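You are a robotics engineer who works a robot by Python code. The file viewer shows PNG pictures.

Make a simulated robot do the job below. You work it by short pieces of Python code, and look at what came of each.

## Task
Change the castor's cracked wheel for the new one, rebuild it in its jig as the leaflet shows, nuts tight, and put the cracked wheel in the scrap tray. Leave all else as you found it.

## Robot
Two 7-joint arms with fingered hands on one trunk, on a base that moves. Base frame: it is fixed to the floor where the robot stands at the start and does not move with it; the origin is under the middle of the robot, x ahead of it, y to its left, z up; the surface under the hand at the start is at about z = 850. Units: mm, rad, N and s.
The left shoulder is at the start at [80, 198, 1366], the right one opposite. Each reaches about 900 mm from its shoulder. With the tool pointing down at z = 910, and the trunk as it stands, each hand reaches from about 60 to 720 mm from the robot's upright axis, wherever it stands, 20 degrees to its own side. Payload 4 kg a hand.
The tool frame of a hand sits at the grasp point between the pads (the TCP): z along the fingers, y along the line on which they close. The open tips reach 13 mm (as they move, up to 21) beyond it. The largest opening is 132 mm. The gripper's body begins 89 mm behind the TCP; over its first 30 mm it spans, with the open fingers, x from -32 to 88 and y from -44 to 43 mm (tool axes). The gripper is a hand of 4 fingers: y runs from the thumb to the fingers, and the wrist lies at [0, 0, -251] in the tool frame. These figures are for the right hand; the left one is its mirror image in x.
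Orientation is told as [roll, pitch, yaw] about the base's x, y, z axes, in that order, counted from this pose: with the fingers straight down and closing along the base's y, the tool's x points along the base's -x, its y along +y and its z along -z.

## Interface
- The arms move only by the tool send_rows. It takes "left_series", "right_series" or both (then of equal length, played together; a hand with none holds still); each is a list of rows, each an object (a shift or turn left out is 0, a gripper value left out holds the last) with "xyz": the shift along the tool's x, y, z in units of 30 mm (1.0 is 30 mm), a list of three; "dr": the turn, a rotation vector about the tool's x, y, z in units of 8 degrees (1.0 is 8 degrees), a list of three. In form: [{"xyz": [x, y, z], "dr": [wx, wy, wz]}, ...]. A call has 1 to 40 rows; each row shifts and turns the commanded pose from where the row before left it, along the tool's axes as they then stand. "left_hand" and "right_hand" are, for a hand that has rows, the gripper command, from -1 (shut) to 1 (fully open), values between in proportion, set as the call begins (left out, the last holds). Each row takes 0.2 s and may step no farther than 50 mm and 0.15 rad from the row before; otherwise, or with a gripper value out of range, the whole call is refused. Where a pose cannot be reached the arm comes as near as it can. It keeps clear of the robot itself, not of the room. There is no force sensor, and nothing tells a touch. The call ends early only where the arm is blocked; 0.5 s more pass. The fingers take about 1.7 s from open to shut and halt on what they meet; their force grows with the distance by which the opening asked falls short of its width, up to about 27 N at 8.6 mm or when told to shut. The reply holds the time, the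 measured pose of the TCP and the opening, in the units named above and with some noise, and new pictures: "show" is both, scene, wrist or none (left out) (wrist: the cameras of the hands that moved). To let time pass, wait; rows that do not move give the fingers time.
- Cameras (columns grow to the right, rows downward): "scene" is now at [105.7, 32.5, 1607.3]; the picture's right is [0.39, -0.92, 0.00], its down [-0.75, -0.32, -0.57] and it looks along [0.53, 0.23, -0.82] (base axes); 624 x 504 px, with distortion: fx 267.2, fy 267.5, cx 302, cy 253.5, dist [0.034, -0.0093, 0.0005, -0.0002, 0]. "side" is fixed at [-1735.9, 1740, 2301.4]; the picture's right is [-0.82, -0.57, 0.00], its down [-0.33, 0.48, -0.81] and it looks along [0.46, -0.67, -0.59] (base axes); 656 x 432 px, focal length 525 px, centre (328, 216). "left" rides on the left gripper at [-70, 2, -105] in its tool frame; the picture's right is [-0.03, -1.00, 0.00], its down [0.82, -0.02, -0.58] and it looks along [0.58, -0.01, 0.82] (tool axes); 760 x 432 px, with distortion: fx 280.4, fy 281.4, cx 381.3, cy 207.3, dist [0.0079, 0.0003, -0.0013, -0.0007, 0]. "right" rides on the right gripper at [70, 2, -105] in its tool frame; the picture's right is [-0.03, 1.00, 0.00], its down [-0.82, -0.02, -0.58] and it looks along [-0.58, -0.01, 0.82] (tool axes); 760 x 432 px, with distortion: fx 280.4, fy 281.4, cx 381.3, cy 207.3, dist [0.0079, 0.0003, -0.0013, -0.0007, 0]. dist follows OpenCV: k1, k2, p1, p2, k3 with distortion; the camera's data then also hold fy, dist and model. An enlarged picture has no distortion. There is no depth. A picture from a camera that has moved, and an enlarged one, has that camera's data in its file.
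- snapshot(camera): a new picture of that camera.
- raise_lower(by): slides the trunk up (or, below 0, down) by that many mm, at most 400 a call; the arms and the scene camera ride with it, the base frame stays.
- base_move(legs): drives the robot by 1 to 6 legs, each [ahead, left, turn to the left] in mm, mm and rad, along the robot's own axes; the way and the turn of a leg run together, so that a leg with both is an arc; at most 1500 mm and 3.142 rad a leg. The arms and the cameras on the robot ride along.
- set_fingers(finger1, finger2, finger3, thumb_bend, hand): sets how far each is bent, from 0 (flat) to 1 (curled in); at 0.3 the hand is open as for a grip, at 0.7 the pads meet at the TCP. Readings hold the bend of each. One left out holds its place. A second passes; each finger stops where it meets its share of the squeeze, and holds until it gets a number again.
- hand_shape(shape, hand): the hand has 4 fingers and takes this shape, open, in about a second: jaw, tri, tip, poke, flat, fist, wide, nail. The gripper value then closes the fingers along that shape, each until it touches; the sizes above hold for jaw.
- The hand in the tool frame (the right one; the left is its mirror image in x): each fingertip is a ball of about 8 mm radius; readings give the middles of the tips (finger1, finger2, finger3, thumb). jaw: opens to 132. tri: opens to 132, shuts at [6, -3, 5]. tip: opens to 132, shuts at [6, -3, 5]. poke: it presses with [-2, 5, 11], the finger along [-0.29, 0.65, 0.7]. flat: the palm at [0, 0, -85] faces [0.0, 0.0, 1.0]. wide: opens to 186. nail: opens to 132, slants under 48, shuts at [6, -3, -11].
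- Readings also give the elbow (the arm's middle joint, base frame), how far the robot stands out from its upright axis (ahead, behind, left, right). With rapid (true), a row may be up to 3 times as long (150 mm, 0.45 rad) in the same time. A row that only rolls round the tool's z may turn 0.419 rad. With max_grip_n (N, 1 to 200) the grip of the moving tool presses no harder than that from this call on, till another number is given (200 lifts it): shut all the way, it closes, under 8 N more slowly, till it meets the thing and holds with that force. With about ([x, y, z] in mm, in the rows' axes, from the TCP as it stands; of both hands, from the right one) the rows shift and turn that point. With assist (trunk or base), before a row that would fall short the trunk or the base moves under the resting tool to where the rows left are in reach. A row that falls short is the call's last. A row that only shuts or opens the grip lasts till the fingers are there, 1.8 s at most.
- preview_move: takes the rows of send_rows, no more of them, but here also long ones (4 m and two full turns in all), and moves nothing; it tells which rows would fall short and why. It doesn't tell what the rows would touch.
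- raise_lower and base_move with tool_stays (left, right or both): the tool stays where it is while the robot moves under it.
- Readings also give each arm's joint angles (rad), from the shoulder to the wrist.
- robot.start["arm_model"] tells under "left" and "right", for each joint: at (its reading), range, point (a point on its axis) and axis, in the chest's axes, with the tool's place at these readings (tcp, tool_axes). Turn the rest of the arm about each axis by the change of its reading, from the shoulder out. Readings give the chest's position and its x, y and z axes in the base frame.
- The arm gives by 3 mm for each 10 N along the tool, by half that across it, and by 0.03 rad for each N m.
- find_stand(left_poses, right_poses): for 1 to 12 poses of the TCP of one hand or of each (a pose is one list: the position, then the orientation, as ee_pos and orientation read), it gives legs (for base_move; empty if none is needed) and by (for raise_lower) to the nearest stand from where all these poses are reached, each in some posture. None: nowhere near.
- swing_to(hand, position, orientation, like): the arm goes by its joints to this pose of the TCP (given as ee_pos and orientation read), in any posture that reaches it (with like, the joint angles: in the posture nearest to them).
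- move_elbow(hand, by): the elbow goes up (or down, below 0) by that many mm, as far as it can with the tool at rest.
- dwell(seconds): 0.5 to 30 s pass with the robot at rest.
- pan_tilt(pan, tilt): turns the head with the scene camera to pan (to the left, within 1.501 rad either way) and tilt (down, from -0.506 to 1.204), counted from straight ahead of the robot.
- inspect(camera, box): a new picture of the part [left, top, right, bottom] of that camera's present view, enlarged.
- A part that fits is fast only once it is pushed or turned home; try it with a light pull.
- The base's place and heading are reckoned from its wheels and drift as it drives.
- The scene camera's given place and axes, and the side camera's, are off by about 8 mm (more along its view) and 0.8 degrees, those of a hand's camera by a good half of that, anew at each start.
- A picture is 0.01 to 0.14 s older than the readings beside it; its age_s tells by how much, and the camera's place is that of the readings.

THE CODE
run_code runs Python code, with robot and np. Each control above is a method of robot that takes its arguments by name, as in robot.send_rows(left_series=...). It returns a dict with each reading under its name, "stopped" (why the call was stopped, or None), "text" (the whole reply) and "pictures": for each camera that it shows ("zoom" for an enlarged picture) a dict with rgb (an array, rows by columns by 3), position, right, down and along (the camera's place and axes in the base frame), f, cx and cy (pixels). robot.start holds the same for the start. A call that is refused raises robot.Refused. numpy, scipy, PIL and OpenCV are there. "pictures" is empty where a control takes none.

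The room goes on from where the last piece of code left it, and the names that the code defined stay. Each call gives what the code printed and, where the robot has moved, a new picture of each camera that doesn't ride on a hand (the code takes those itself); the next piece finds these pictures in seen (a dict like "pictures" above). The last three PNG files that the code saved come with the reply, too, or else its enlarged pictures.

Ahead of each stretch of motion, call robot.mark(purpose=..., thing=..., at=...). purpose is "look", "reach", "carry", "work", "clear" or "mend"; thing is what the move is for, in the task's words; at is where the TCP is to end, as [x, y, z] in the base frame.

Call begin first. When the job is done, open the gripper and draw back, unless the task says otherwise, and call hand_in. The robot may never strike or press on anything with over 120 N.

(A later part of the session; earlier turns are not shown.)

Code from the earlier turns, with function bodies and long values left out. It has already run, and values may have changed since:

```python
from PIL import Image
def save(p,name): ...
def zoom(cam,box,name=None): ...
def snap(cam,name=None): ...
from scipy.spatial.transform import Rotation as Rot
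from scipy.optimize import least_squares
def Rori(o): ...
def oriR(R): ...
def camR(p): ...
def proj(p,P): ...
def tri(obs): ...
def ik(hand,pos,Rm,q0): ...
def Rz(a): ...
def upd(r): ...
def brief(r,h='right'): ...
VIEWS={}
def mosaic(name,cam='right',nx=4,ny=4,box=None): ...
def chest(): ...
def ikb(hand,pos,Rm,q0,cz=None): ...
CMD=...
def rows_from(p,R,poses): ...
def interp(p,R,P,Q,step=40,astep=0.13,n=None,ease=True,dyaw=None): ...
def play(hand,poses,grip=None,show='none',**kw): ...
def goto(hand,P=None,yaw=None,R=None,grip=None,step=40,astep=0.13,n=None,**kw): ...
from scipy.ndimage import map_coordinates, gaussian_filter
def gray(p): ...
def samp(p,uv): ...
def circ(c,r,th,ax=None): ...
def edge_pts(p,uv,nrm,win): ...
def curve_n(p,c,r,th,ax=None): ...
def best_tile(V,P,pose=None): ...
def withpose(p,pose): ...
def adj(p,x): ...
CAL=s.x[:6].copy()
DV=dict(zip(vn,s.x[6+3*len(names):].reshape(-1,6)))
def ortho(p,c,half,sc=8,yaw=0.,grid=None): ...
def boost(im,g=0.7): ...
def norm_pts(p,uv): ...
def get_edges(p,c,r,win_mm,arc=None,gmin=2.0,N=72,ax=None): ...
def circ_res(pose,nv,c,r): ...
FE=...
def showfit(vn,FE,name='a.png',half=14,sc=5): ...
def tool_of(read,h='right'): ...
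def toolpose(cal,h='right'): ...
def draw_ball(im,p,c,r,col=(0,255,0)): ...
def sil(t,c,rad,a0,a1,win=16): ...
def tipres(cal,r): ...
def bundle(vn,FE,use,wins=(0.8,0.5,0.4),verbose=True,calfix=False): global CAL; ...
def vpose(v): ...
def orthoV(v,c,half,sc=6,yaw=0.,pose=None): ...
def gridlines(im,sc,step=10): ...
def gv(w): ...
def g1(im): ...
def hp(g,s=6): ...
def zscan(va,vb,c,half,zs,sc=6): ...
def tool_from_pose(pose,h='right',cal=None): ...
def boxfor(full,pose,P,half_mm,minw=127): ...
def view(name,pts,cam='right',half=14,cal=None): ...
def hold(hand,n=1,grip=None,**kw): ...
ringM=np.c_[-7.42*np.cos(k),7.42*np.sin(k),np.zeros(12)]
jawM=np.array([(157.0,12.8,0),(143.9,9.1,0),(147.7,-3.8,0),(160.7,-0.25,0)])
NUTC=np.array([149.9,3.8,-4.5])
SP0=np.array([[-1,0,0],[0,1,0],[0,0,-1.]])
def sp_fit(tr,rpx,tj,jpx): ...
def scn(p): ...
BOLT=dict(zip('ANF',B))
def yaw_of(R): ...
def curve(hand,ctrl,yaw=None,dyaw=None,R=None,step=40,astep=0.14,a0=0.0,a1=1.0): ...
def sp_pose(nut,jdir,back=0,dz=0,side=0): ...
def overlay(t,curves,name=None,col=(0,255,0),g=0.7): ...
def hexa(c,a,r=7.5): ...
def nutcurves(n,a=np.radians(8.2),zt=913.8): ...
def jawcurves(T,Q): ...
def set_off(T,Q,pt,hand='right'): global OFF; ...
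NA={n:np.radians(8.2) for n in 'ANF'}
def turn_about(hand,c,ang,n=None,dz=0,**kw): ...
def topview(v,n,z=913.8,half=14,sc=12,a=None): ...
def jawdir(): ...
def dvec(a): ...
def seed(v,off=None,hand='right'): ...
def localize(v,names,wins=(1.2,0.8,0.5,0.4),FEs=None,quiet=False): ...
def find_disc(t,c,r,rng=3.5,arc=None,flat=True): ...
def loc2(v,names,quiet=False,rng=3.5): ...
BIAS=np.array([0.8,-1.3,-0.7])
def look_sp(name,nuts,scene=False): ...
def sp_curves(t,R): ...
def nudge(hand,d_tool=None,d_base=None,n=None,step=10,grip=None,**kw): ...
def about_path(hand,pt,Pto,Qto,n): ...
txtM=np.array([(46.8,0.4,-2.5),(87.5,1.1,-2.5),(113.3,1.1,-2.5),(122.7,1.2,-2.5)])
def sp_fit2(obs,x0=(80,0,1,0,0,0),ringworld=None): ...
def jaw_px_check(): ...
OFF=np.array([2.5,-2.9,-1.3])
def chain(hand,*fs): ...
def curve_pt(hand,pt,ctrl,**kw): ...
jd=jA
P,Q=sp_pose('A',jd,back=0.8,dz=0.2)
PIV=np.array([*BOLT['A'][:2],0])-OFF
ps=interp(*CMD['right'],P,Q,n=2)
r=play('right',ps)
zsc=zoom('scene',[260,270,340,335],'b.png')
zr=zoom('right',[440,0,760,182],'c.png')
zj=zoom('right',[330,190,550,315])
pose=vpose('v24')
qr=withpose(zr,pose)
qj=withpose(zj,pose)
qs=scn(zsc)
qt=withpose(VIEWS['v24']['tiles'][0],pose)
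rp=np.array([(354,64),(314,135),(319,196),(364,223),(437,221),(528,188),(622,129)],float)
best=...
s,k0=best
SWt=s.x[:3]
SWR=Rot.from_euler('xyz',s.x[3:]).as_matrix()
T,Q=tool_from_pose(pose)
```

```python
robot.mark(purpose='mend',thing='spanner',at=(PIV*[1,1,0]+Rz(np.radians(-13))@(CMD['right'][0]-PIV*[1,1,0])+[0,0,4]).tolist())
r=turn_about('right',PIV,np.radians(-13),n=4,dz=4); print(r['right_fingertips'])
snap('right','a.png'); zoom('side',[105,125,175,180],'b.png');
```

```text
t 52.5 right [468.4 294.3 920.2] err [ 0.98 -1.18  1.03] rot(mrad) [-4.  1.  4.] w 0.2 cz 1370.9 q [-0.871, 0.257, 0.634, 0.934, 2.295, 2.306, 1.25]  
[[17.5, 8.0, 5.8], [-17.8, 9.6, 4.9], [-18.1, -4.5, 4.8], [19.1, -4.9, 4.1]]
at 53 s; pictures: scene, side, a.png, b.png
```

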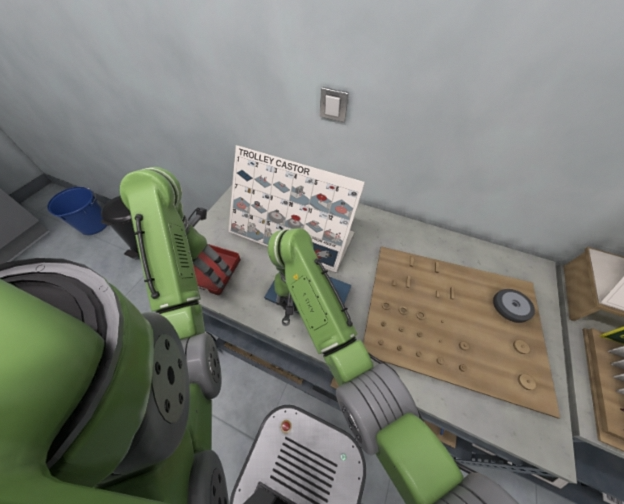

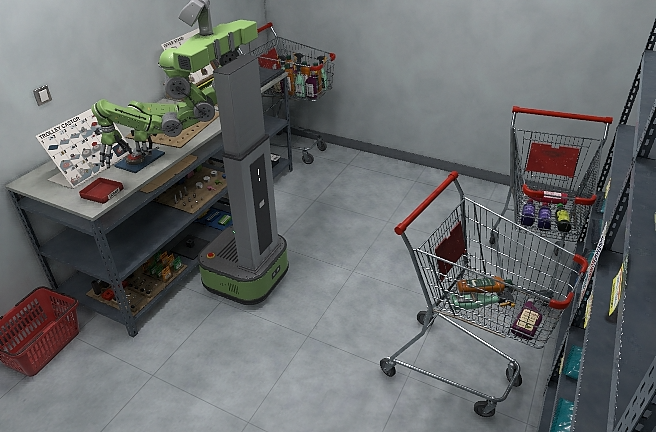

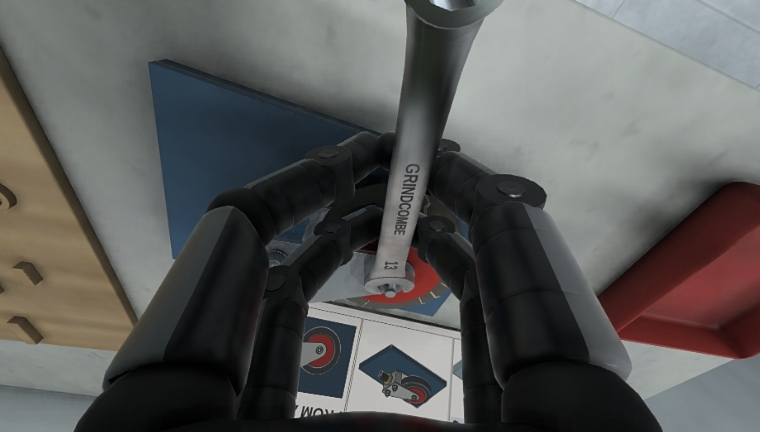

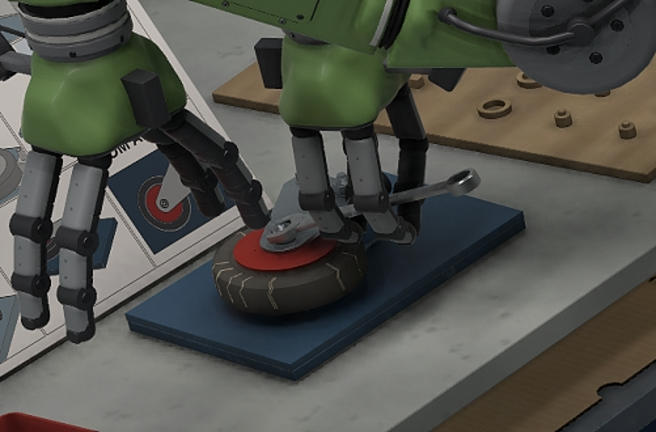

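```python
view('v25',[BOLT['A']]); T,Q=loc2('v25',['bA']); pose=vpose('v25')
zj=zoom('right',[290,150,550,305],'a.png'); zsc=zoom('scene',[255,280,325,338],'b.png')
```

```text
v25 TCP [468.29 292.43 919.9 ] off [ 0.87 -3.05  0.72] rot [-4.97  1.62  4.93] bias [ 1.06 -1.51 -0.54] res [('bA', np.float64(2.4), [-0.1, 0.1])]
at 53 s; pictures: a.png, b.png
```

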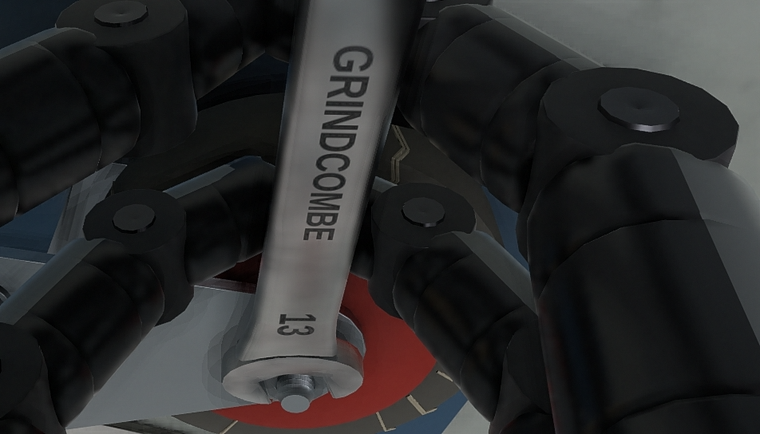

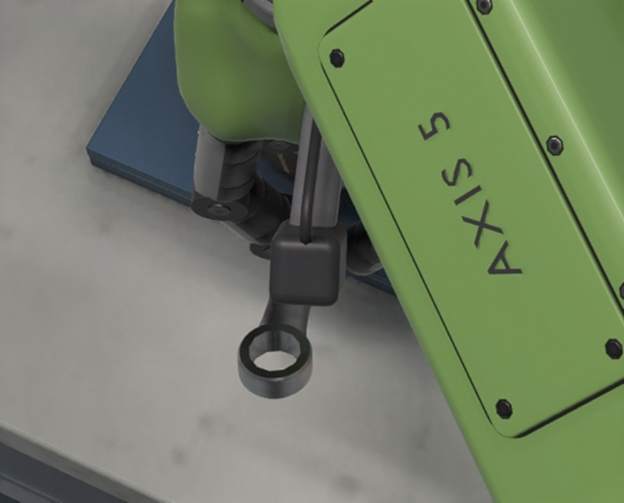

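```python
qj=withpose(zj,pose); qs=scn(zsc)
def f(x):
    R=Rot.from_euler('xyz',x[3:]).as_matrix()
    return np.r_[(proj(qs,x[:3])-[275,348]),(proj(qj,txtM@R.T+x[:3])-[(353,45),(319,240),(297,316),(296,336)]).ravel()*.5,(proj(qj,jawM[[0,3]]@R.T+x[:3])-[(329,394),(272,400)]).ravel()*.5,(R@NUTC+x[:3]-[*BOLT['A'][:2],912])/4,x[3]*10]
s=least_squares(f,[400,270,960,0,0.3,0.45]); SWt=s.x[:3]; SWR=Rot.from_euler('xyz',s.x[3:]).as_matrix()
print(s.cost,SWt,np.degrees(s.x[3:]),'jaw',SWR@NUTC+SWt,s.fun)
for u in (0,40,62,80,98,120): print(u,Q.T@(SWR@[u,0.8,-4.5]+SWt-T))
print(np.degrees(oriR(Q)))
```

```text
14.128074938188465 [396.25 269.81 971.11] [-5.06 20.11 23.05] jaw [522.93 327.39 915.05] [-1.53 -1.7  -0.67 -0.69 -2.19 -0.22  0.59 -1.6  -1.01 -1.    2.46  1.07  0.26  1.64 -0.87 -0.49  0.76 -0.88]
0 [ 75.67  15.51 -46.71]
40 [ 38.26  11.67 -33.08]
62 [ 17.68   9.56 -25.59]
80 [  0.84   7.84 -19.46]
98 [-15.99   6.11 -13.32]
120 [-36.57   4.    -5.83]
[-0.2   0.22 28.98]
at 53 s; pictures: none, as the robot has not moved
```

```python
Qc=Rot.from_euler('xyz',[0,19,23],degrees=True).as_matrix()@SP0
OFF=np.array([0.9,-3.0,0.5])
Pc=SWR@[82,0.8,-4.5]+SWt-Qc@[0,2,-9]-OFF
print(Pc,CMD['right'][0])
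ps=about_path('right',np.array([-18,0,0.]),Pc+Qc@[-18,0,0.],Qc,6)
print(robot.preview_move(right_series=rows_from(*CMD['right'],ps))['text'])
r=play('right',ps); print(r['right_fingertips'])
snap('right','a.png'); zoom('side',[105,125,175,180],'b.png');
```

```text
[462.7  299.73 929.63] [467.42 295.48 919.17]
every row is in reach
right fingertips at the last pose, as now bent (base frame): [[444.0, 296.0, 932.0], [474.0, 312.0, 920.0], [478.0, 303.0, 921.0], [447.0, 288.0, 933.0]]
t 54.6 right [461.8 299.3 929.7] err [-0.9  -0.43  0.07] rot(mrad) [-2.  4. -0.] w 0.2 cz 1370.6 q [-0.796, 0.611, 0.457, 0.569, 2.361, 2.477, 1.197]  
[[17.8, 4.6, 4.4], [-17.8, 5.5, 4.2], [-17.6, -2.4, 2.6], [18.9, -4.5, 2.5]]
at 55 s; pictures: scene, side, a.png, b.png
```

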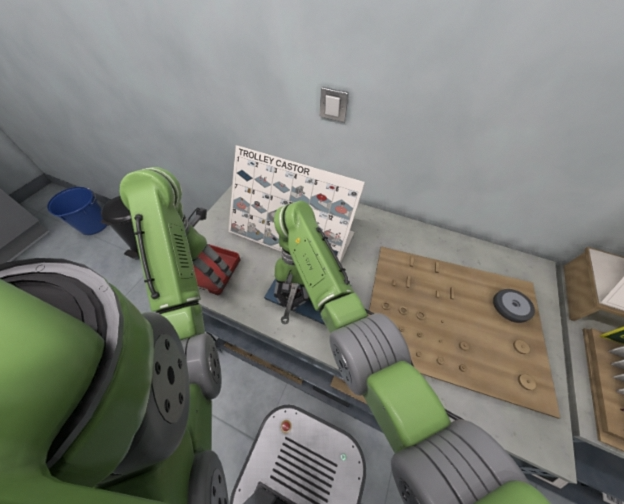

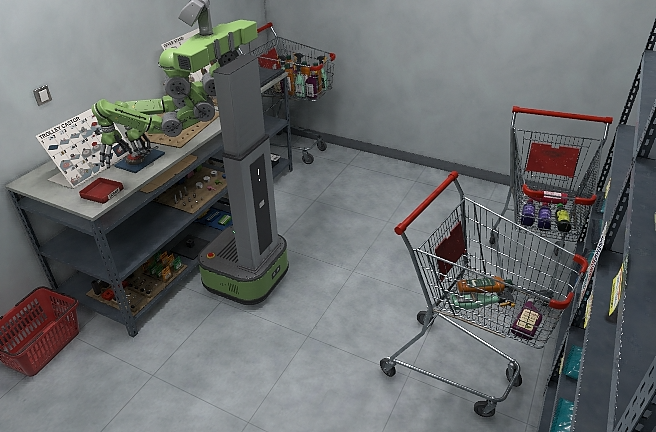

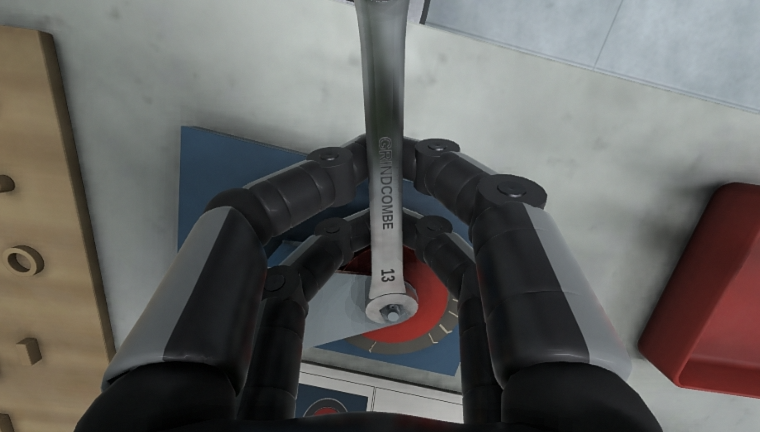

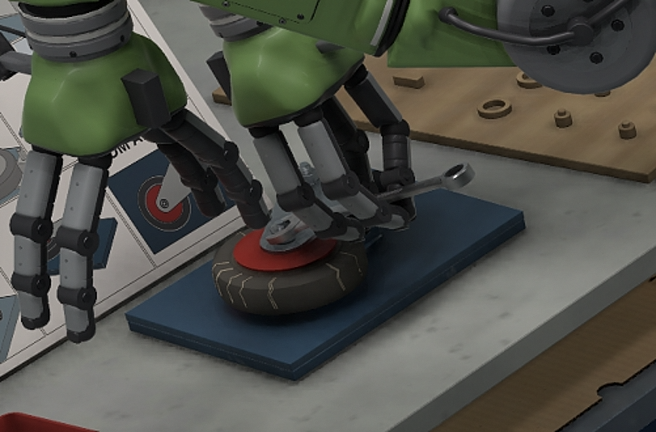

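```python
r=nudge('right',d_base=-9*dvec(np.radians(36))+[0,0,9],n=4); print(r['right_fingertips'])
snap('right','a.png'); zj=zoom('right',[300,235,480,338],'b.png')
```

```text
t 56.1 right [456.2 293.  937.8] err [ 0.79 -1.44 -0.83] rot(mrad) [ 1.  1. -1.] w 0.2 cz 1370.6 q [-0.801, 0.548, 0.543, 0.581, 2.311, 2.541, 1.155]  
[[17.8, 4.6, 4.4], [-17.8, 5.5, 4.2], [-17.6, -2.4, 2.6], [18.9, -4.5, 2.5]]
at 56 s; pictures: scene, side, a.png, b.png
```

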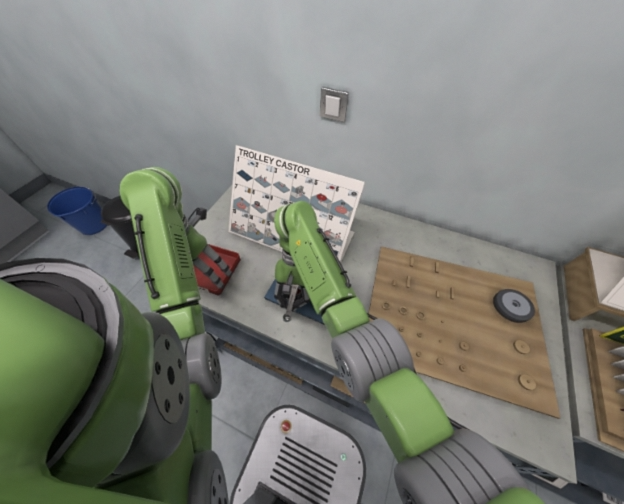

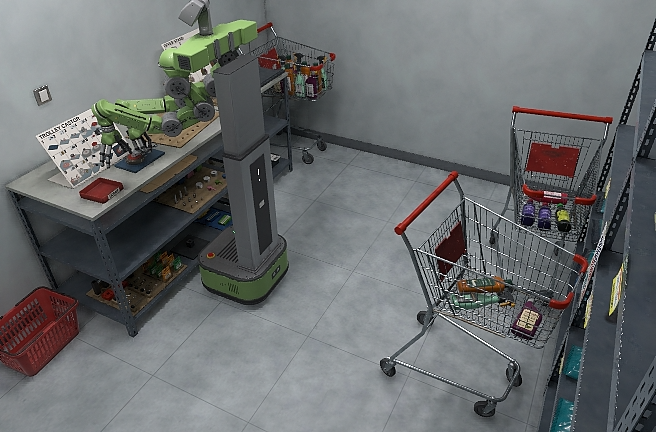

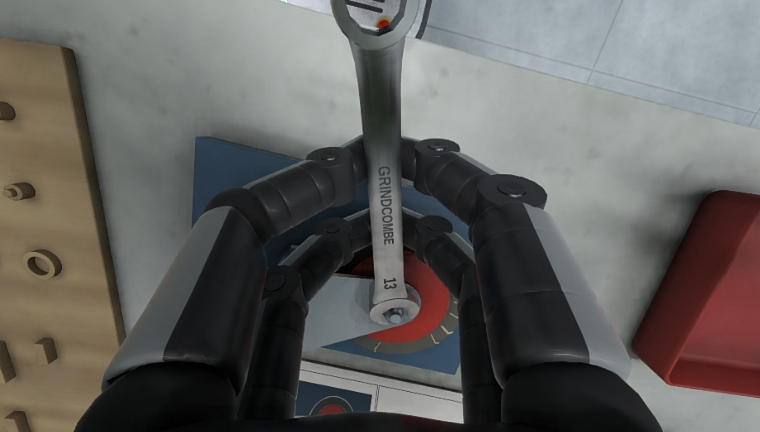

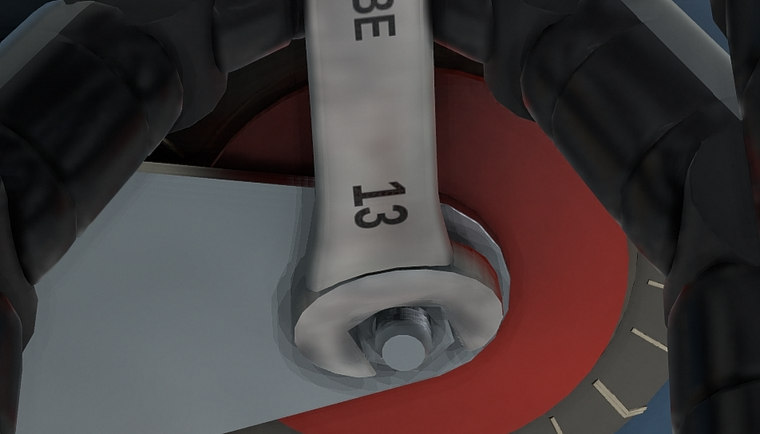

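```python
view('v26',[BOLT['A']]); T,Q=loc2('v26',['bA']); pose=vpose('v26')
zt=zoom('right',[290,150,480,258],'a.png'); zsc=zoom('scene',[255,280,325,338],'b.png'); zr=zoom('right',[310,0,450,80],'c.png')
```

```text
v26 TCP [456.29 291.73 938.91] off [ 0.88 -2.71  0.28] rot [-1.75  0.98  0.12] bias [ 0.37 -0.52 -0.77] res [('bA', np.float64(2.3), [0.2, -0.0])]
at 56 s; pictures: a.png, b.png, c.png
```

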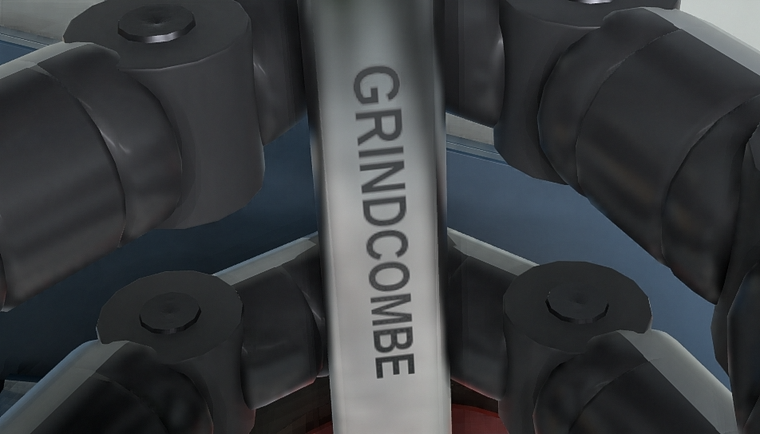

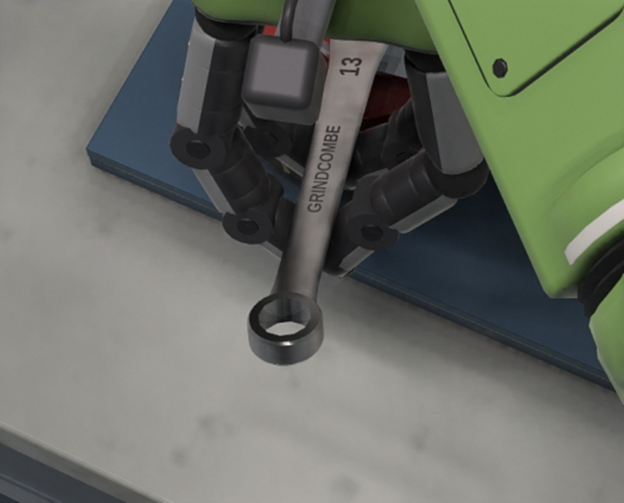

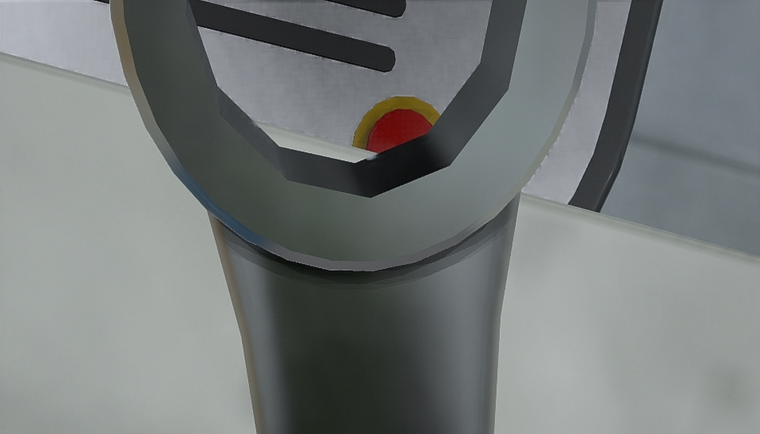

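```python
qt=withpose(zt,pose); qr=withpose(zr,pose); qj=withpose(zj,pose); qs=scn(zsc)
def f(x):
    R=Rot.from_euler('xyz',x[3:]).as_matrix(); W=lambda M:np.array(M)@R.T+x[:3]
    return np.r_[(proj(qs,x[:3])-[286,317])*.5,(proj(qs,W(txtM))-[(314,212),(335,126),(350,75),(353,58)]).ravel()*.3,(proj(qt,W(txtM[:2]))-[(375,66),(396,376)]).ravel()*.5,(proj(qj,W(txtM[2:]))-[(379,183),(381,229)]).ravel()*.5,
      (proj(qj,W(jawM))-[(466,347),(444,305),(349,332),(375,374)]).ravel()*.5,(proj(qr,W(ringM[4:9]))-[(510,84),(450,166),(371,197),(289,181),(219,117)]).ravel()*.5]
s=least_squares(f,[400,270,970,0,0.4,0.4]); SWt=s.x[:3]; SWR=Rot.from_euler('xyz',s.x[3:]).as_matrix()
print(s.cost,SWt,np.degrees(s.x[3:]),'jaw',SWR@NUTC+SWt,s.fun)
for u in (0,45,50,82,86,120): print(u,Q.T@(SWR@[u,0.8,-4.5]+SWt-T))
print(np.degrees(oriR(Q)))
```

```text
36.962787821676436 [402.27 271.8  983.3 ] [-10.19  24.89  23.53] jaw [523.8  327.94 915.59] [-4.14 -3.3  -1.82 -0.81 -1.66 -0.25 -1.98  0.25 -1.51  0.18 -0.18  0.19 -1.03 -0.18 -0.05 -1.14  0.15 -2.23 -0.21 -0.07 -1.08 -0.07  0.62  1.97  1.29  0.94
 -0.72  2.98 -0.22 -0.06 -0.41  0.38 -0.61 -0.9   0.91 -2.38]
0 [ 69.33   2.7  -18.59]
45 [ 24.56   3.1  -14.05]
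50 [ 19.58   3.14 -13.54]
82 [-12.25   3.42 -10.31]
86 [-16.23   3.46  -9.91]
120 [-50.06   3.76  -6.47]
[-0.07 19.09 22.98]
at 56 s; pictures: none, as the robot has not moved
```

```python
ya=np.radians(23.5); Ql=Rori([0,0,ya]); Pl=np.array([*BOLT['A'][:2],912.])-69*dvec(ya)-3*dvec(ya+np.pi/2)-OFF
ps=about_path('right',np.array([-18,0,0.]),Pl+Ql@[-18,0,0.],Ql,8)
r=play('right',ps); print(r['right_fingertips'])
snap('right','a.png'); zoom('side',[105,125,175,180],'b.png'); zj=zoom('right',[300,235,480,338],'c.png')
```

```text
t 58.3 right [463.1 300.5 911.8] err [-0.33 -1.57  0.3 ] rot(mrad) [-4.  2. -2.] w 0.2 cz 1371.2 q [-0.885, 0.286, 0.574, 0.946, 2.316, 2.274, 1.382]  
[[17.8, 4.6, 4.4], [-18.2, 4.8, 4.6], [-18.3, -3.5, 3.0], [18.9, -4.5, 2.5]]
at 58 s; pictures: scene, side, a.png, b.png, c.png
```

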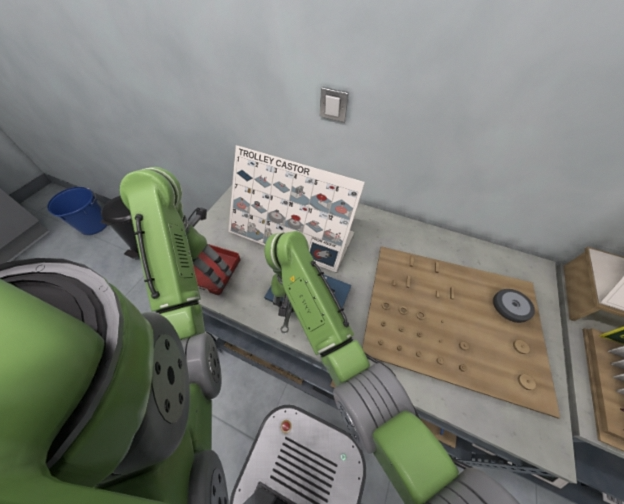

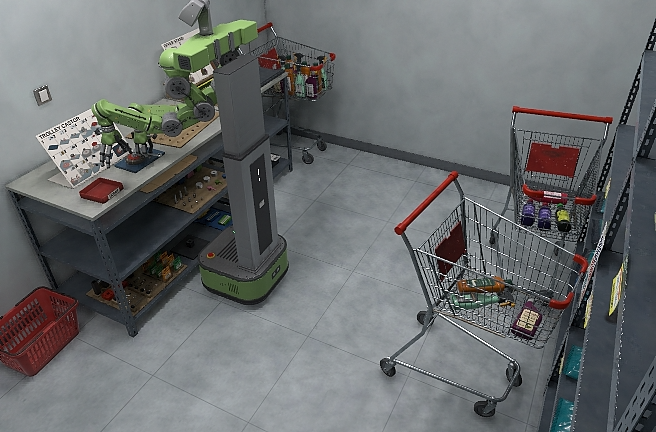

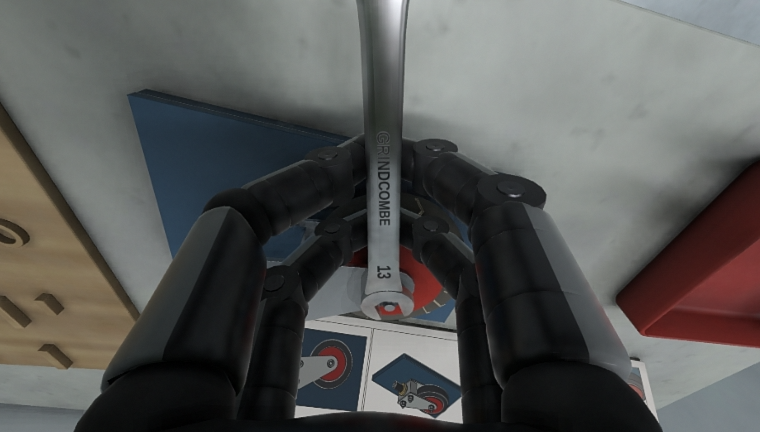

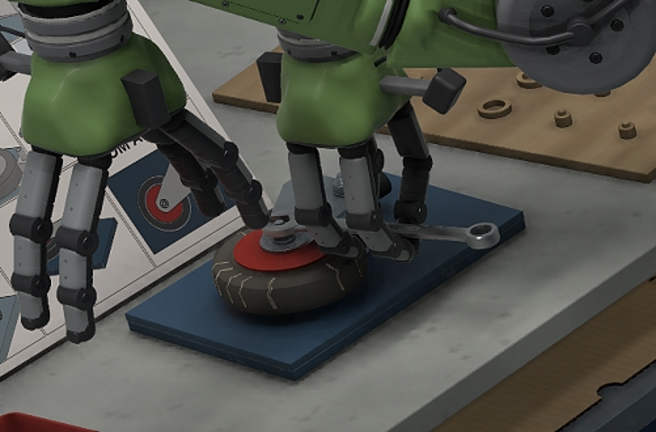

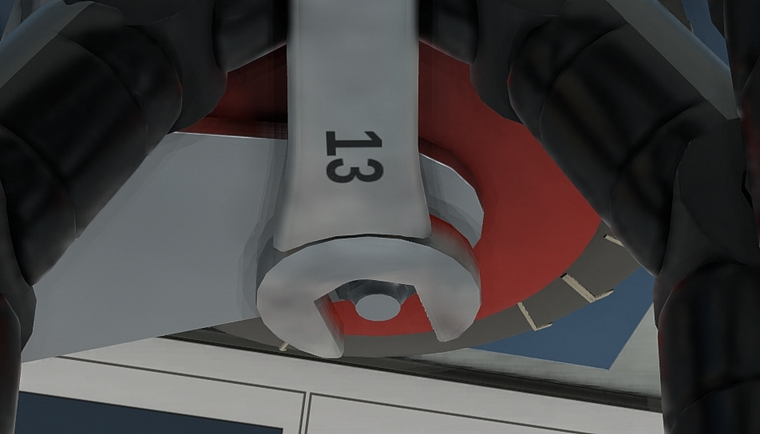

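```python
def smooth(ps,hand,n=None):
    """retime a list of poses with a smooth start and stop"""
    P=[CMD[hand]]+list(ps); m=len(ps); n=n or int(np.ceil(m*1.3))
    t=np.arange(1,n+1)/n; w=0.2
    v=np.minimum(1,np.minimum((t-0.5/n)/w,(1-t+0.5/n)/w)); s=np.cumsum(v)/v.sum()*m; out=[]
    for x in s:
        i=min(int(x),m-1); a=x-i
        out.append((P[i][0]*(1-a)+P[i+1][0]*a,Rot.from_rotvec(a*Rot.from_matrix(P[i+1][1]@P[i][1].T).as_rotvec()).as_matrix()@P[i][1]))
    out[-1]=ps[-1]; return out
YS=-1.407; uS=dvec(YS); Ph=FE['sr'][0]+80*uS; Ph[2]=890
robot.mark(purpose='carry',thing='spanner back to the board',at=[Ph[0],Ph[1],874])
p=CMD['right'][0]
ps=smooth(curve('right',[p+[-10,-5,70],p+[40,-170,70],Ph+[-30,70,70],Ph+[0,2,0]],yaw=YS,step=30,astep=0.11,a0=0.1,a1=0.9),'right')
print(len(ps),robot.preview_move(right_series=rows_from(*CMD['right'],ps))['text'])
J=np.array([a+b@[-80,3,-8] for a,b in ps]); print(np.c_[J,np.array([a for a,b in ps])][:12])
r=play('right',ps)
snap('right','a.png');
```

```text
29 every row is in reach
right fingertips at the last pose, as now bent (base frame): [[702.0, -128.0, 886.0], [709.0, -164.0, 886.0], [701.0, -165.0, 887.0], [694.0, -129.0, 887.0]]
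[[535.51 336.42 920.62 463.34 301.77 912.62]
 [535.24 335.5  924.   463.07 300.85 916.  ]
 [534.8  333.98 929.62 462.64 299.33 921.62]
 [535.74 326.88 939.34 463.57 292.23 931.34]
 [538.93 311.89 953.46 466.66 277.44 945.46]
 [547.91 286.61 962.48 473.78 256.36 954.48]
 [559.16 257.45 968.09 482.44 234.58 960.09]
 [570.61 227.89 971.59 491.99 212.79 963.59]
 [581.93 198.29 973.69 502.2  191.12 965.69]
 [592.95 168.77 974.76 512.9  169.6  966.76]
 [603.58 139.44 974.99 524.01 148.27 966.99]
 [613.74 110.38 974.54 535.45 127.11 966.54]]
t 65.1 right [ 700.1 -146.6  889.8] err [-0.94 -0.52 -0.2 ] rot(mrad) [-3.  1. -2.] w 0.2 cz 1371.2 q [0.183, 0.339, 0.311, 1.175, 2.3, 2.3, 2.114]
at 65 s; pictures: scene, side, a.png
```

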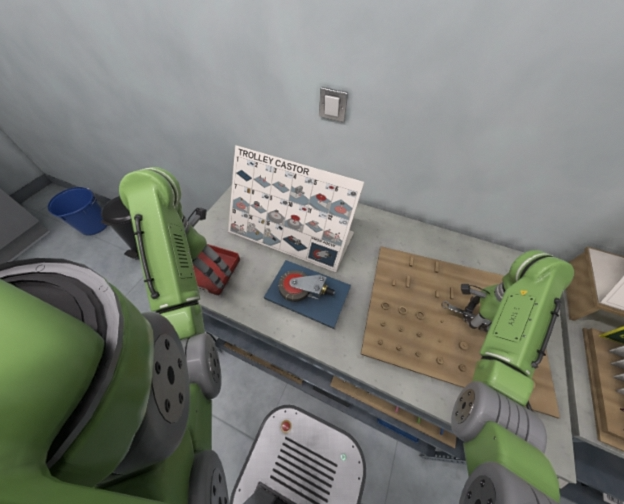

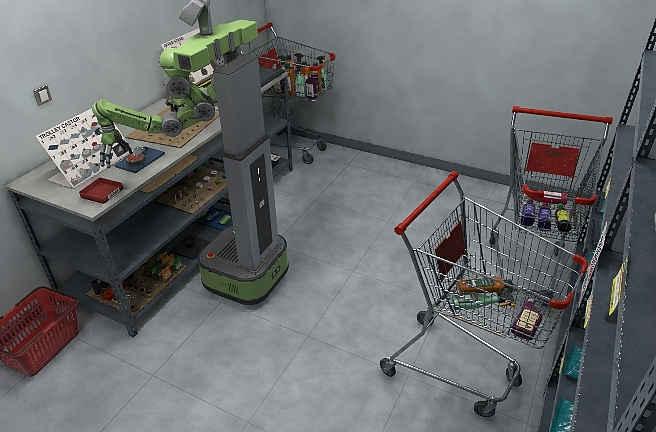

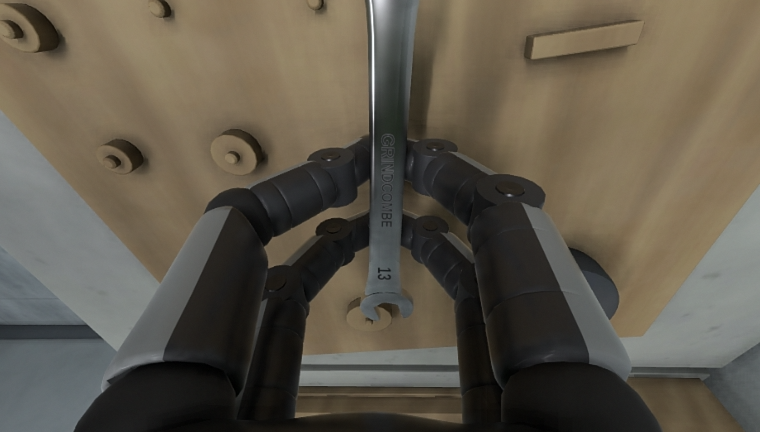

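```python
r=goto('right',[CMD['right'][0][0],CMD['right'][0][1],875.5],n=3)
robot.mark(purpose='clear',thing='spanner',at=[701,-146,930])
r=hold('right',3,grip=gv(24),max_grip_n=200)
snap('right','a.png');
zJ3=zoom('scene',[272,262,334,312],'b.png')
```

```text
t 66.0 right [ 700.3 -146.8  874.3] err [-0.74 -0.72 -1.2 ] rot(mrad) [-1.  1. -2.] w 0.2 cz 1371.2 q [0.185, 0.353, 0.274, 1.161, 2.34, 2.238, 2.152]  
t 67.4 right [ 700.6 -145.8  875.7] err [-0.44  0.28  0.2 ] rot(mrad) [-3.  1. -2.] w 24.2 cz 1371.2 q [0.183, 0.351, 0.274, 1.162, 2.342, 2.236, 2.155]
at 67 s; pictures: scene, side, a.png, b.png
```

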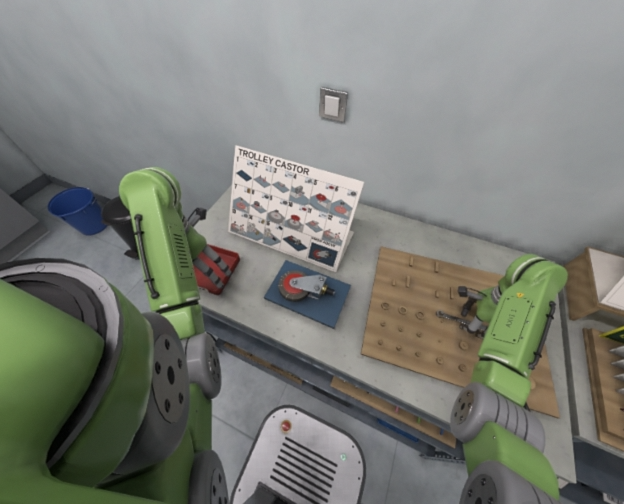

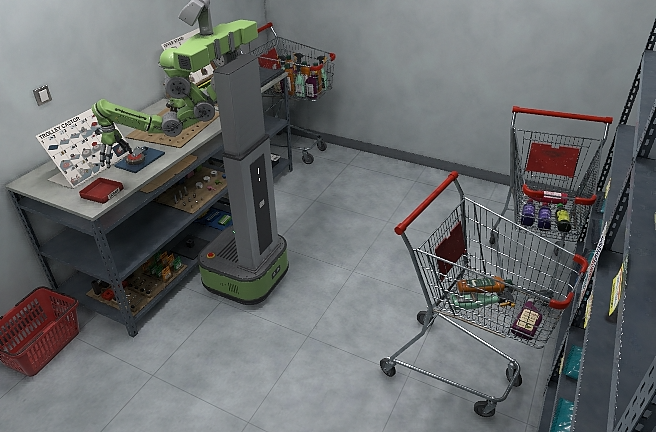

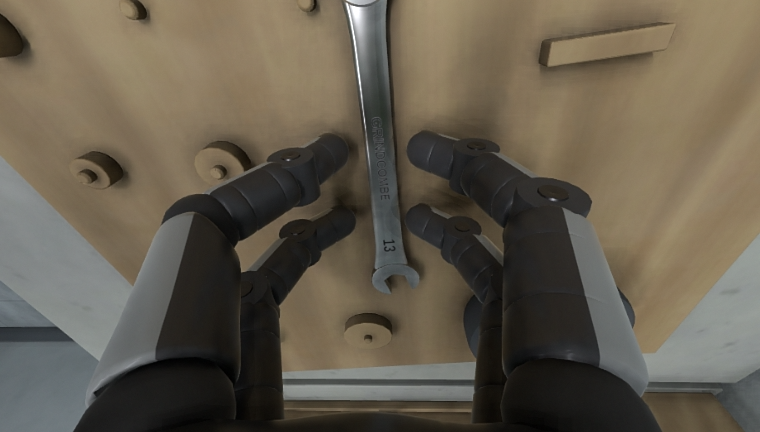

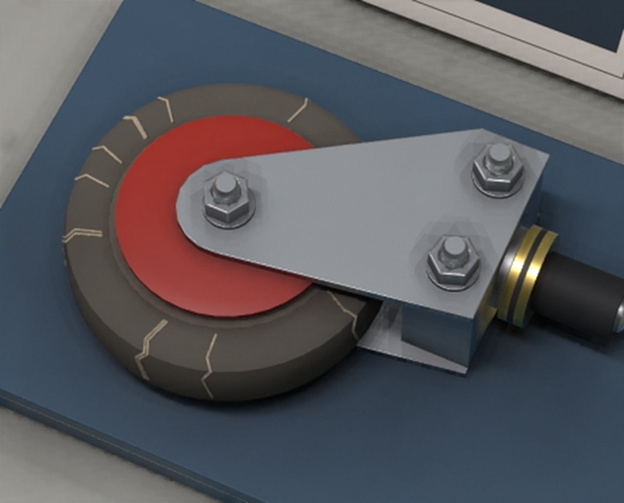

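```python
p=CMD['right'][0]
r=goto('right',p+[-4,8,50],n=2)
robot.mark(purpose='reach',thing='far nut',at=[578,267,920])
r=upd(robot.hand_shape(shape='tip',hand='right')); print(r['right_fingertips'],r['right_bend'],r['right_grip_width'])
snap('right','a.png')
Image.fromarray(gridlines(boost(ortho(scn(zJ3),[550,298,913.8],45,11)),11)).save('b.png')
```

```text
t 68.4 right [ 697.5 -137.3  923.9] err [ 0.46  0.78 -1.6 ] rot(mrad) [-3. -1. -2.] w 24.2 cz 1365.8 q [0.164, 0.316, 0.391, 1.227, 2.155, 2.501, 1.986]  
[[18.2, 73.0, 6.0], [-17.4, 73.0, 6.3], [-18.1, -72.3, 6.0], [18.1, -73.5, 4.9]] [0.3, 0.31, 0.31, 0.33] 122.6
at 69 s; pictures: scene, side, a.png, b.png
```

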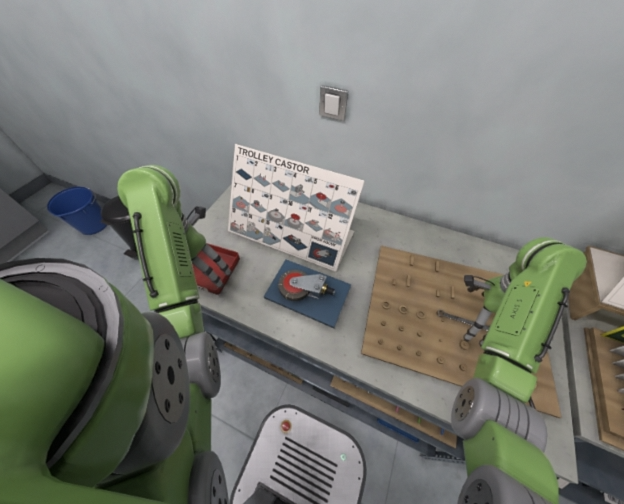

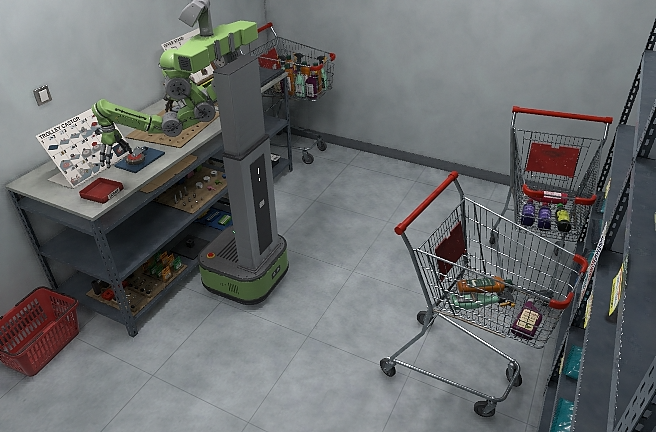

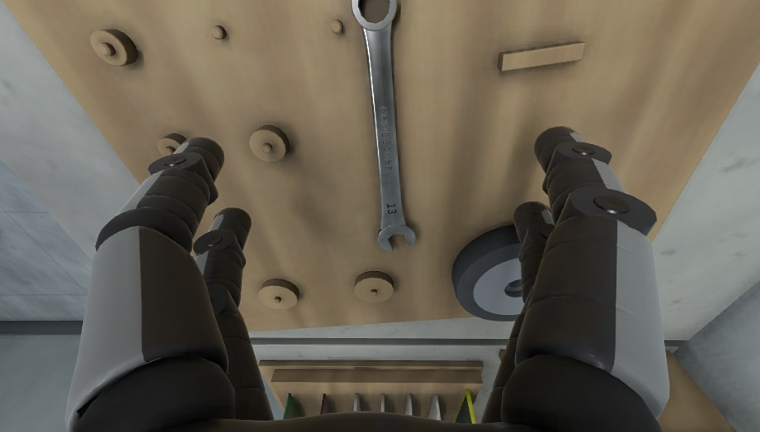

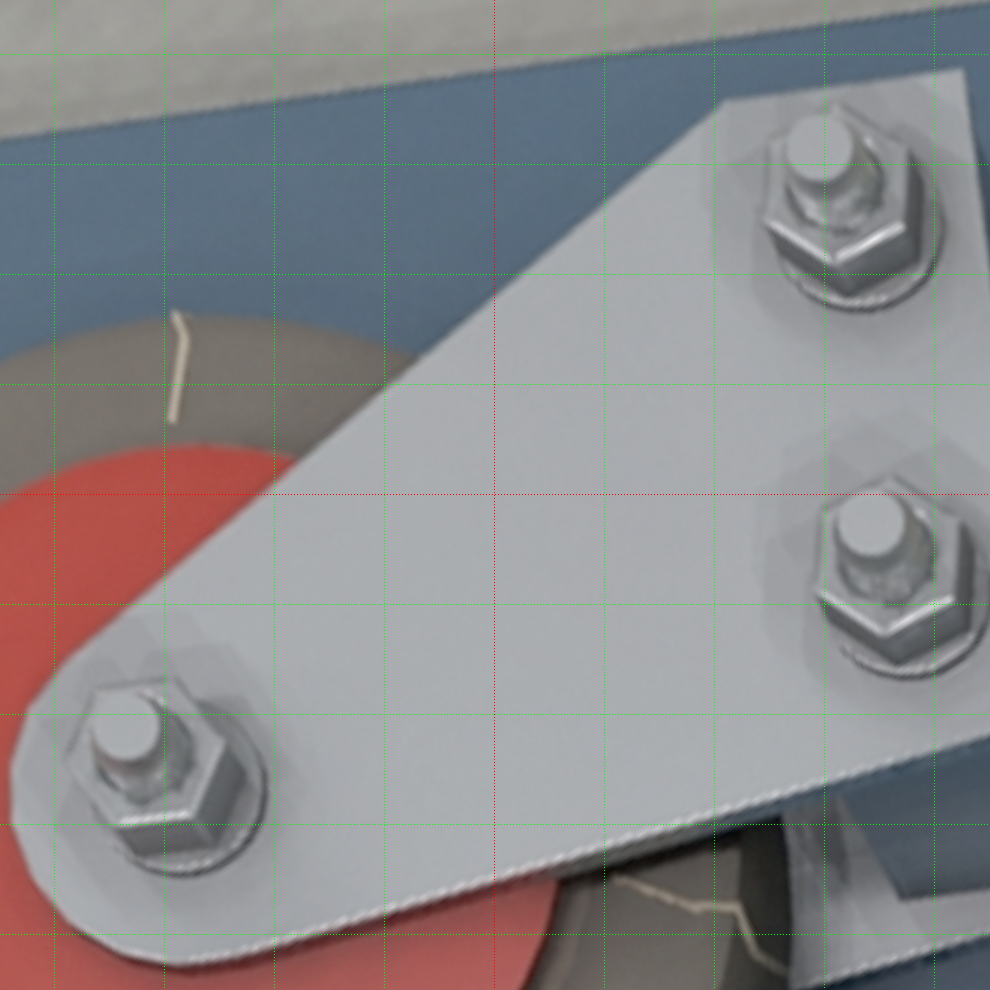

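```python
p=CMD['right'][0]; OFF=np.array([1.5,-2.8,-0.5])
Pf=np.array([578.4,267.1,962.])-OFF
ps=curve('right',[p+[-20,40,50],Pf+[0,-90,15],Pf],yaw=-1.2,step=45)
print(robot.preview_move(right_series=rows_from(*CMD['right'],ps))['text'])
r=play('right',ps,grip=gv(26)); print(r['right_fingertips'],r['right_bend'])
snap('right','a.png'); zoom('side',[105,115,185,180],'b.png');
```

```text
every row is in reach
right fingertips at the last pose, as now bent (base frame): [[639.0, 313.0, 957.0], [652.0, 279.0, 958.0], [514.0, 226.0, 958.0], [501.0, 259.0, 958.0]]
t 72.8 right [576.9 266.1 959.9] err [ 0.  -3.8 -2.6] rot(mrad) [-3.  2.  6.] w 25.9 cz 1367.2 q [-0.67, 0.656, 0.108, 1.176, 2.142, 2.522, 2.592]  
[[18.6, 20.7, 5.7], [-17.3, 21.2, 5.4], [-17.9, -21.4, 4.8], [18.3, -20.8, 4.8]] [0.62, 0.62, 0.62, 0.62]
at 73 s; pictures: scene, side, a.png, b.png
```

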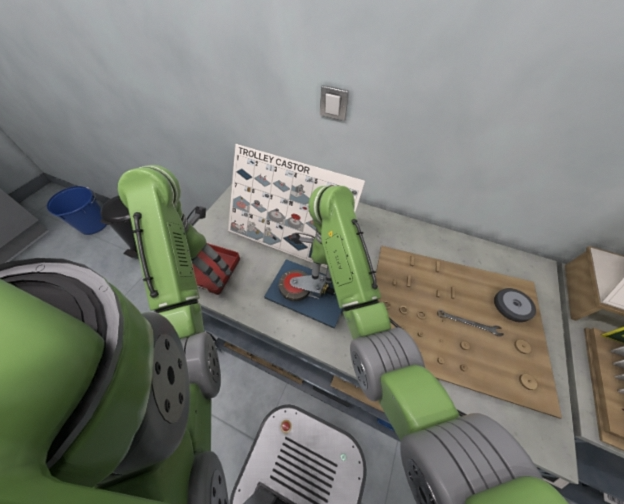

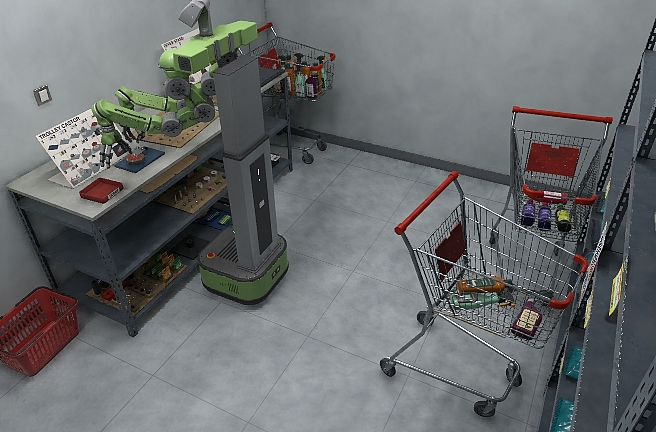

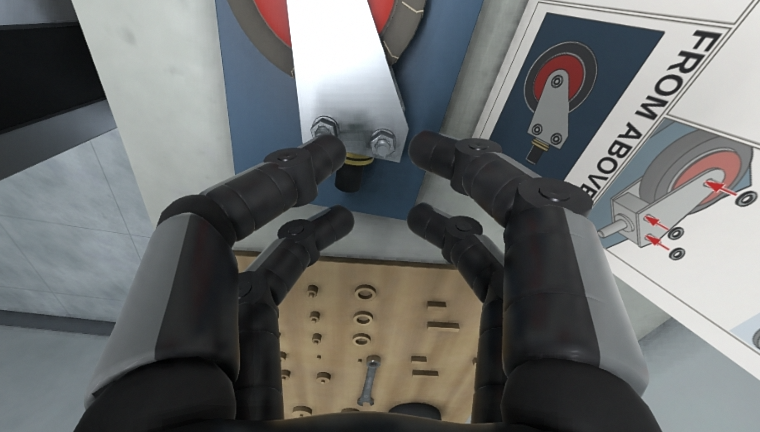

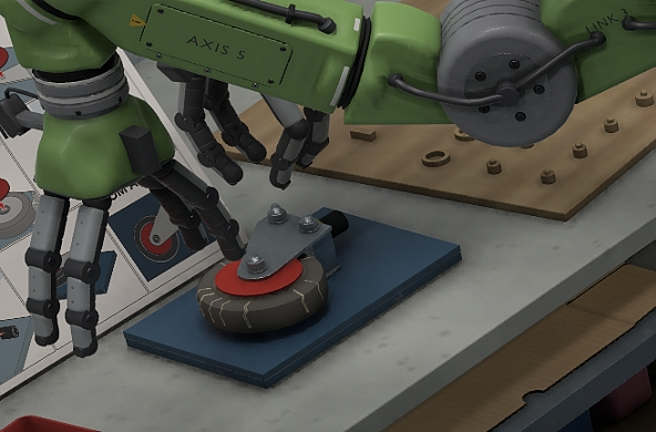

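```python
view('v27',[BOLT['N']-[0,0,4],BOLT['F']-[0,0,4]]); T,Q=loc2('v27',['bN','bF'])
def hexangle(t,c,zs,a_rng=np.arange(0,60,1.0),dxy=0.0):
    g=gray(t).mean(-1); gy,gx=np.gradient(g); best=(-1,)
    for z in np.atleast_1d(zs):
        for a in a_rng:
            V=hexa([c[0],c[1],z],np.radians(a),7.35); s=np.linspace(0.2,0.8,7)[:,None]; sc=[]
            U=proj(t,np.vstack([V[i]*(1-s)+V[i+1]*s for i in range(6)])).reshape(6,7,2)
            d=U[:,-1]-U[:,0]; n=np.c_[d[:,1],-d[:,0]]/np.linalg.norm(d,axis=1)[:,None]
            G=np.abs(map_coordinates(gx,[U[...,1],U[...,0]],order=1)*n[:,:1]+map_coordinates(gy,[U[...,1],U[...,0]],order=1)*n[:,1:])
            v=np.sqrt(G).mean()
            if v>best[0]: best=(v,a,z)
    return best
t=best_tile(VIEWS['v27'],BOLT['F'],vpose('v27'))
print(hexangle(t,BOLT['F'],np.arange(913,915,.25)),hexangle(best_tile(VIEWS['v27'],BOLT['N'],vpose('v27')),BOLT['N'],np.arange(913,915,.25)))
NA['F']=NA['N']=np.radians(-2)
overlay(t,nutcurves('F')+nutcurves('N'),'a.png');
```

```text
v27 TCP [575.96 268.11 969.85] off [-0.94 -1.79  7.35] rot [-1.03  2.42  5.19] bias [-0.93  1.86  8.14] res [('bN', np.float64(0.0), [-10.3, -0.3]), ('bF', np.float64(1.3), [3.2, 0.7])]
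(np.float64(1.723145344948218), np.float64(52.0), np.float64(913.0)) (np.float64(1.4950059665056827), np.float64(56.0), np.float64(913.0))
at 73 s; pictures: a.png
```

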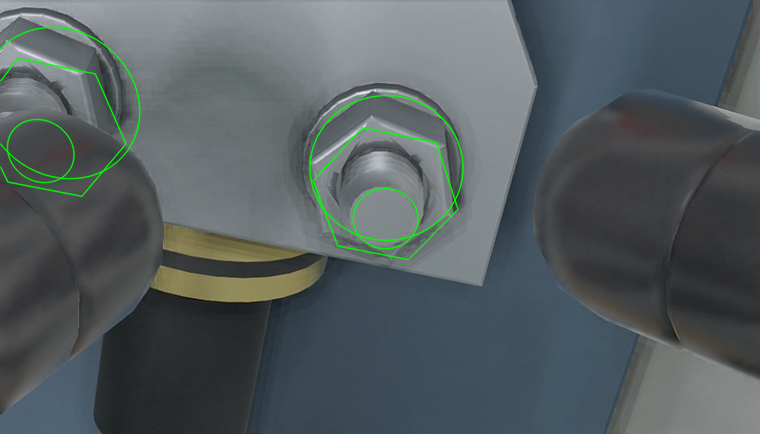

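```python
def loc2(v,names,quiet=False,rng=3.5,smin=1.15):
    full=VIEWS[v]['full']; D0=np.r_[camR(full).T@BIAS,0,0,0]; DV[v]=D0.copy(); pose=vpose(v); O=[]
    for n in names:
        c,rs=FE[n][0],FE[n][1]; t=best_tile(VIEWS[v],c,pose); H,W=t['rgb'].shape[:2]; u0=proj(t,c)
        if not(10<u0[0]<W-10 and 10<u0[1]<H-10): continue
        uv,s=find_disc(t,c,rs[0],rng,flat=(len(rs)==1))
        if s>smin: O.append((t,uv,c,n,s))
    def f(D):
        ps=adj(full,CAL+D); return np.concatenate([(D-D0)[:3]/0.8,D[3:]/2]+[(proj(withpose(t,ps),c)-uv)/1.5 for t,uv,c,n,s in O])
    s=least_squares(f,D0,loss='soft_l1'); DV[v]=s.x; T,Q=tool_from_pose(vpose(v)); c=VIEWS[v]['cmd']
    VIEWS[v]['obs']=O
    if not quiet: print(v,'TCP',T,'off',T-c[0],'rot',np.round(1000*Rot.from_matrix(Q@c[1].T).as_rotvec()),'bias',camR(full)@s.x[:3],'res',[(o[3],float(round(o[4],1)),np.round(1.5*s.fun[6+2*i:8+2*i],1).tolist()) for i,o in enumerate(O)])
    return T,Q
T,Q=loc2('v27',['bF']); t=best_tile(VIEWS['v27'],BOLT['F'],vpose('v27'))
h=hexangle(t,BOLT['F'],np.arange(913,915,.25)); print(h); NA['F']=np.radians(h[1])
PT=np.array([18.3,0,5.]); set_off(T,Q,PT)
def pinch_pose(c,yaw,pt=None):
    Q=Rori([0,0,yaw]); return np.array(c,float)-Q@(PT if pt is None else pt)-OFF,Q
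y0=np.radians(h[1]-120)
P,Q=pinch_pose([*BOLT['F'][:2],922],y0)
ps=curve('right',[P+[0,0,15],P],yaw=y0,step=20)
r=play('right',ps,grip=gv(22)); print(r['right_fingertips'])
def look_p(name,n,extra=()):
    view(name,[BOLT[n]-[0,0,4]],half=20); T,Q=loc2(name,['b'+n]); t=best_tile(VIEWS[name],BOLT[n],vpose(name))
    overlay(t,nutcurves(n,NA[n],ZT[n]),'a.png'); e=Q.T@(np.array([*BOLT[n][:2],ZT[n]-3.25])-T); print('nut centre in tool',e)
    return T,Q
ZT={n:913.8 for n in 'ANF'}
T,Q=look_p('v28','F')
```

```text
v27 TCP [577.54 264.45 961.21] off [ 0.64 -5.45 -1.29] rot [-1.  2.  5.] bias [ 0.62 -1.83 -0.49] res [('bF', 1.3, [-0.1, 0.1])]
(np.float64(2.8946598391079745), np.float64(57.0), np.float64(913.25))
OFF [ 0.54 -5.49 -1.29]
t 73.8 right [586.  254.7 928.7] err [-0.14 -1.53  0.41] rot(mrad) [-2. -0.  5.] w 21.8 cz 1367.2 q [-0.644, 0.651, 0.051, 1.159, 2.257, 2.363, 2.585]  
[[17.8, 19.1, 5.5], [-18.4, 18.6, 5.6], [-18.7, -18.9, 5.5], [18.1, -18.8, 5.4]]
v28 TCP [587.11 253.03 927.87] off [ 0.98 -3.2  -0.42] rot [ 0. -1.  3.] bias [ 0.76 -1.   -0.84] res [('bF', 1.4, [0.0, -0.1])]
nut centre in tool [16.46 -1.4  17.31]
at 74 s; pictures: scene, side, a.png
```

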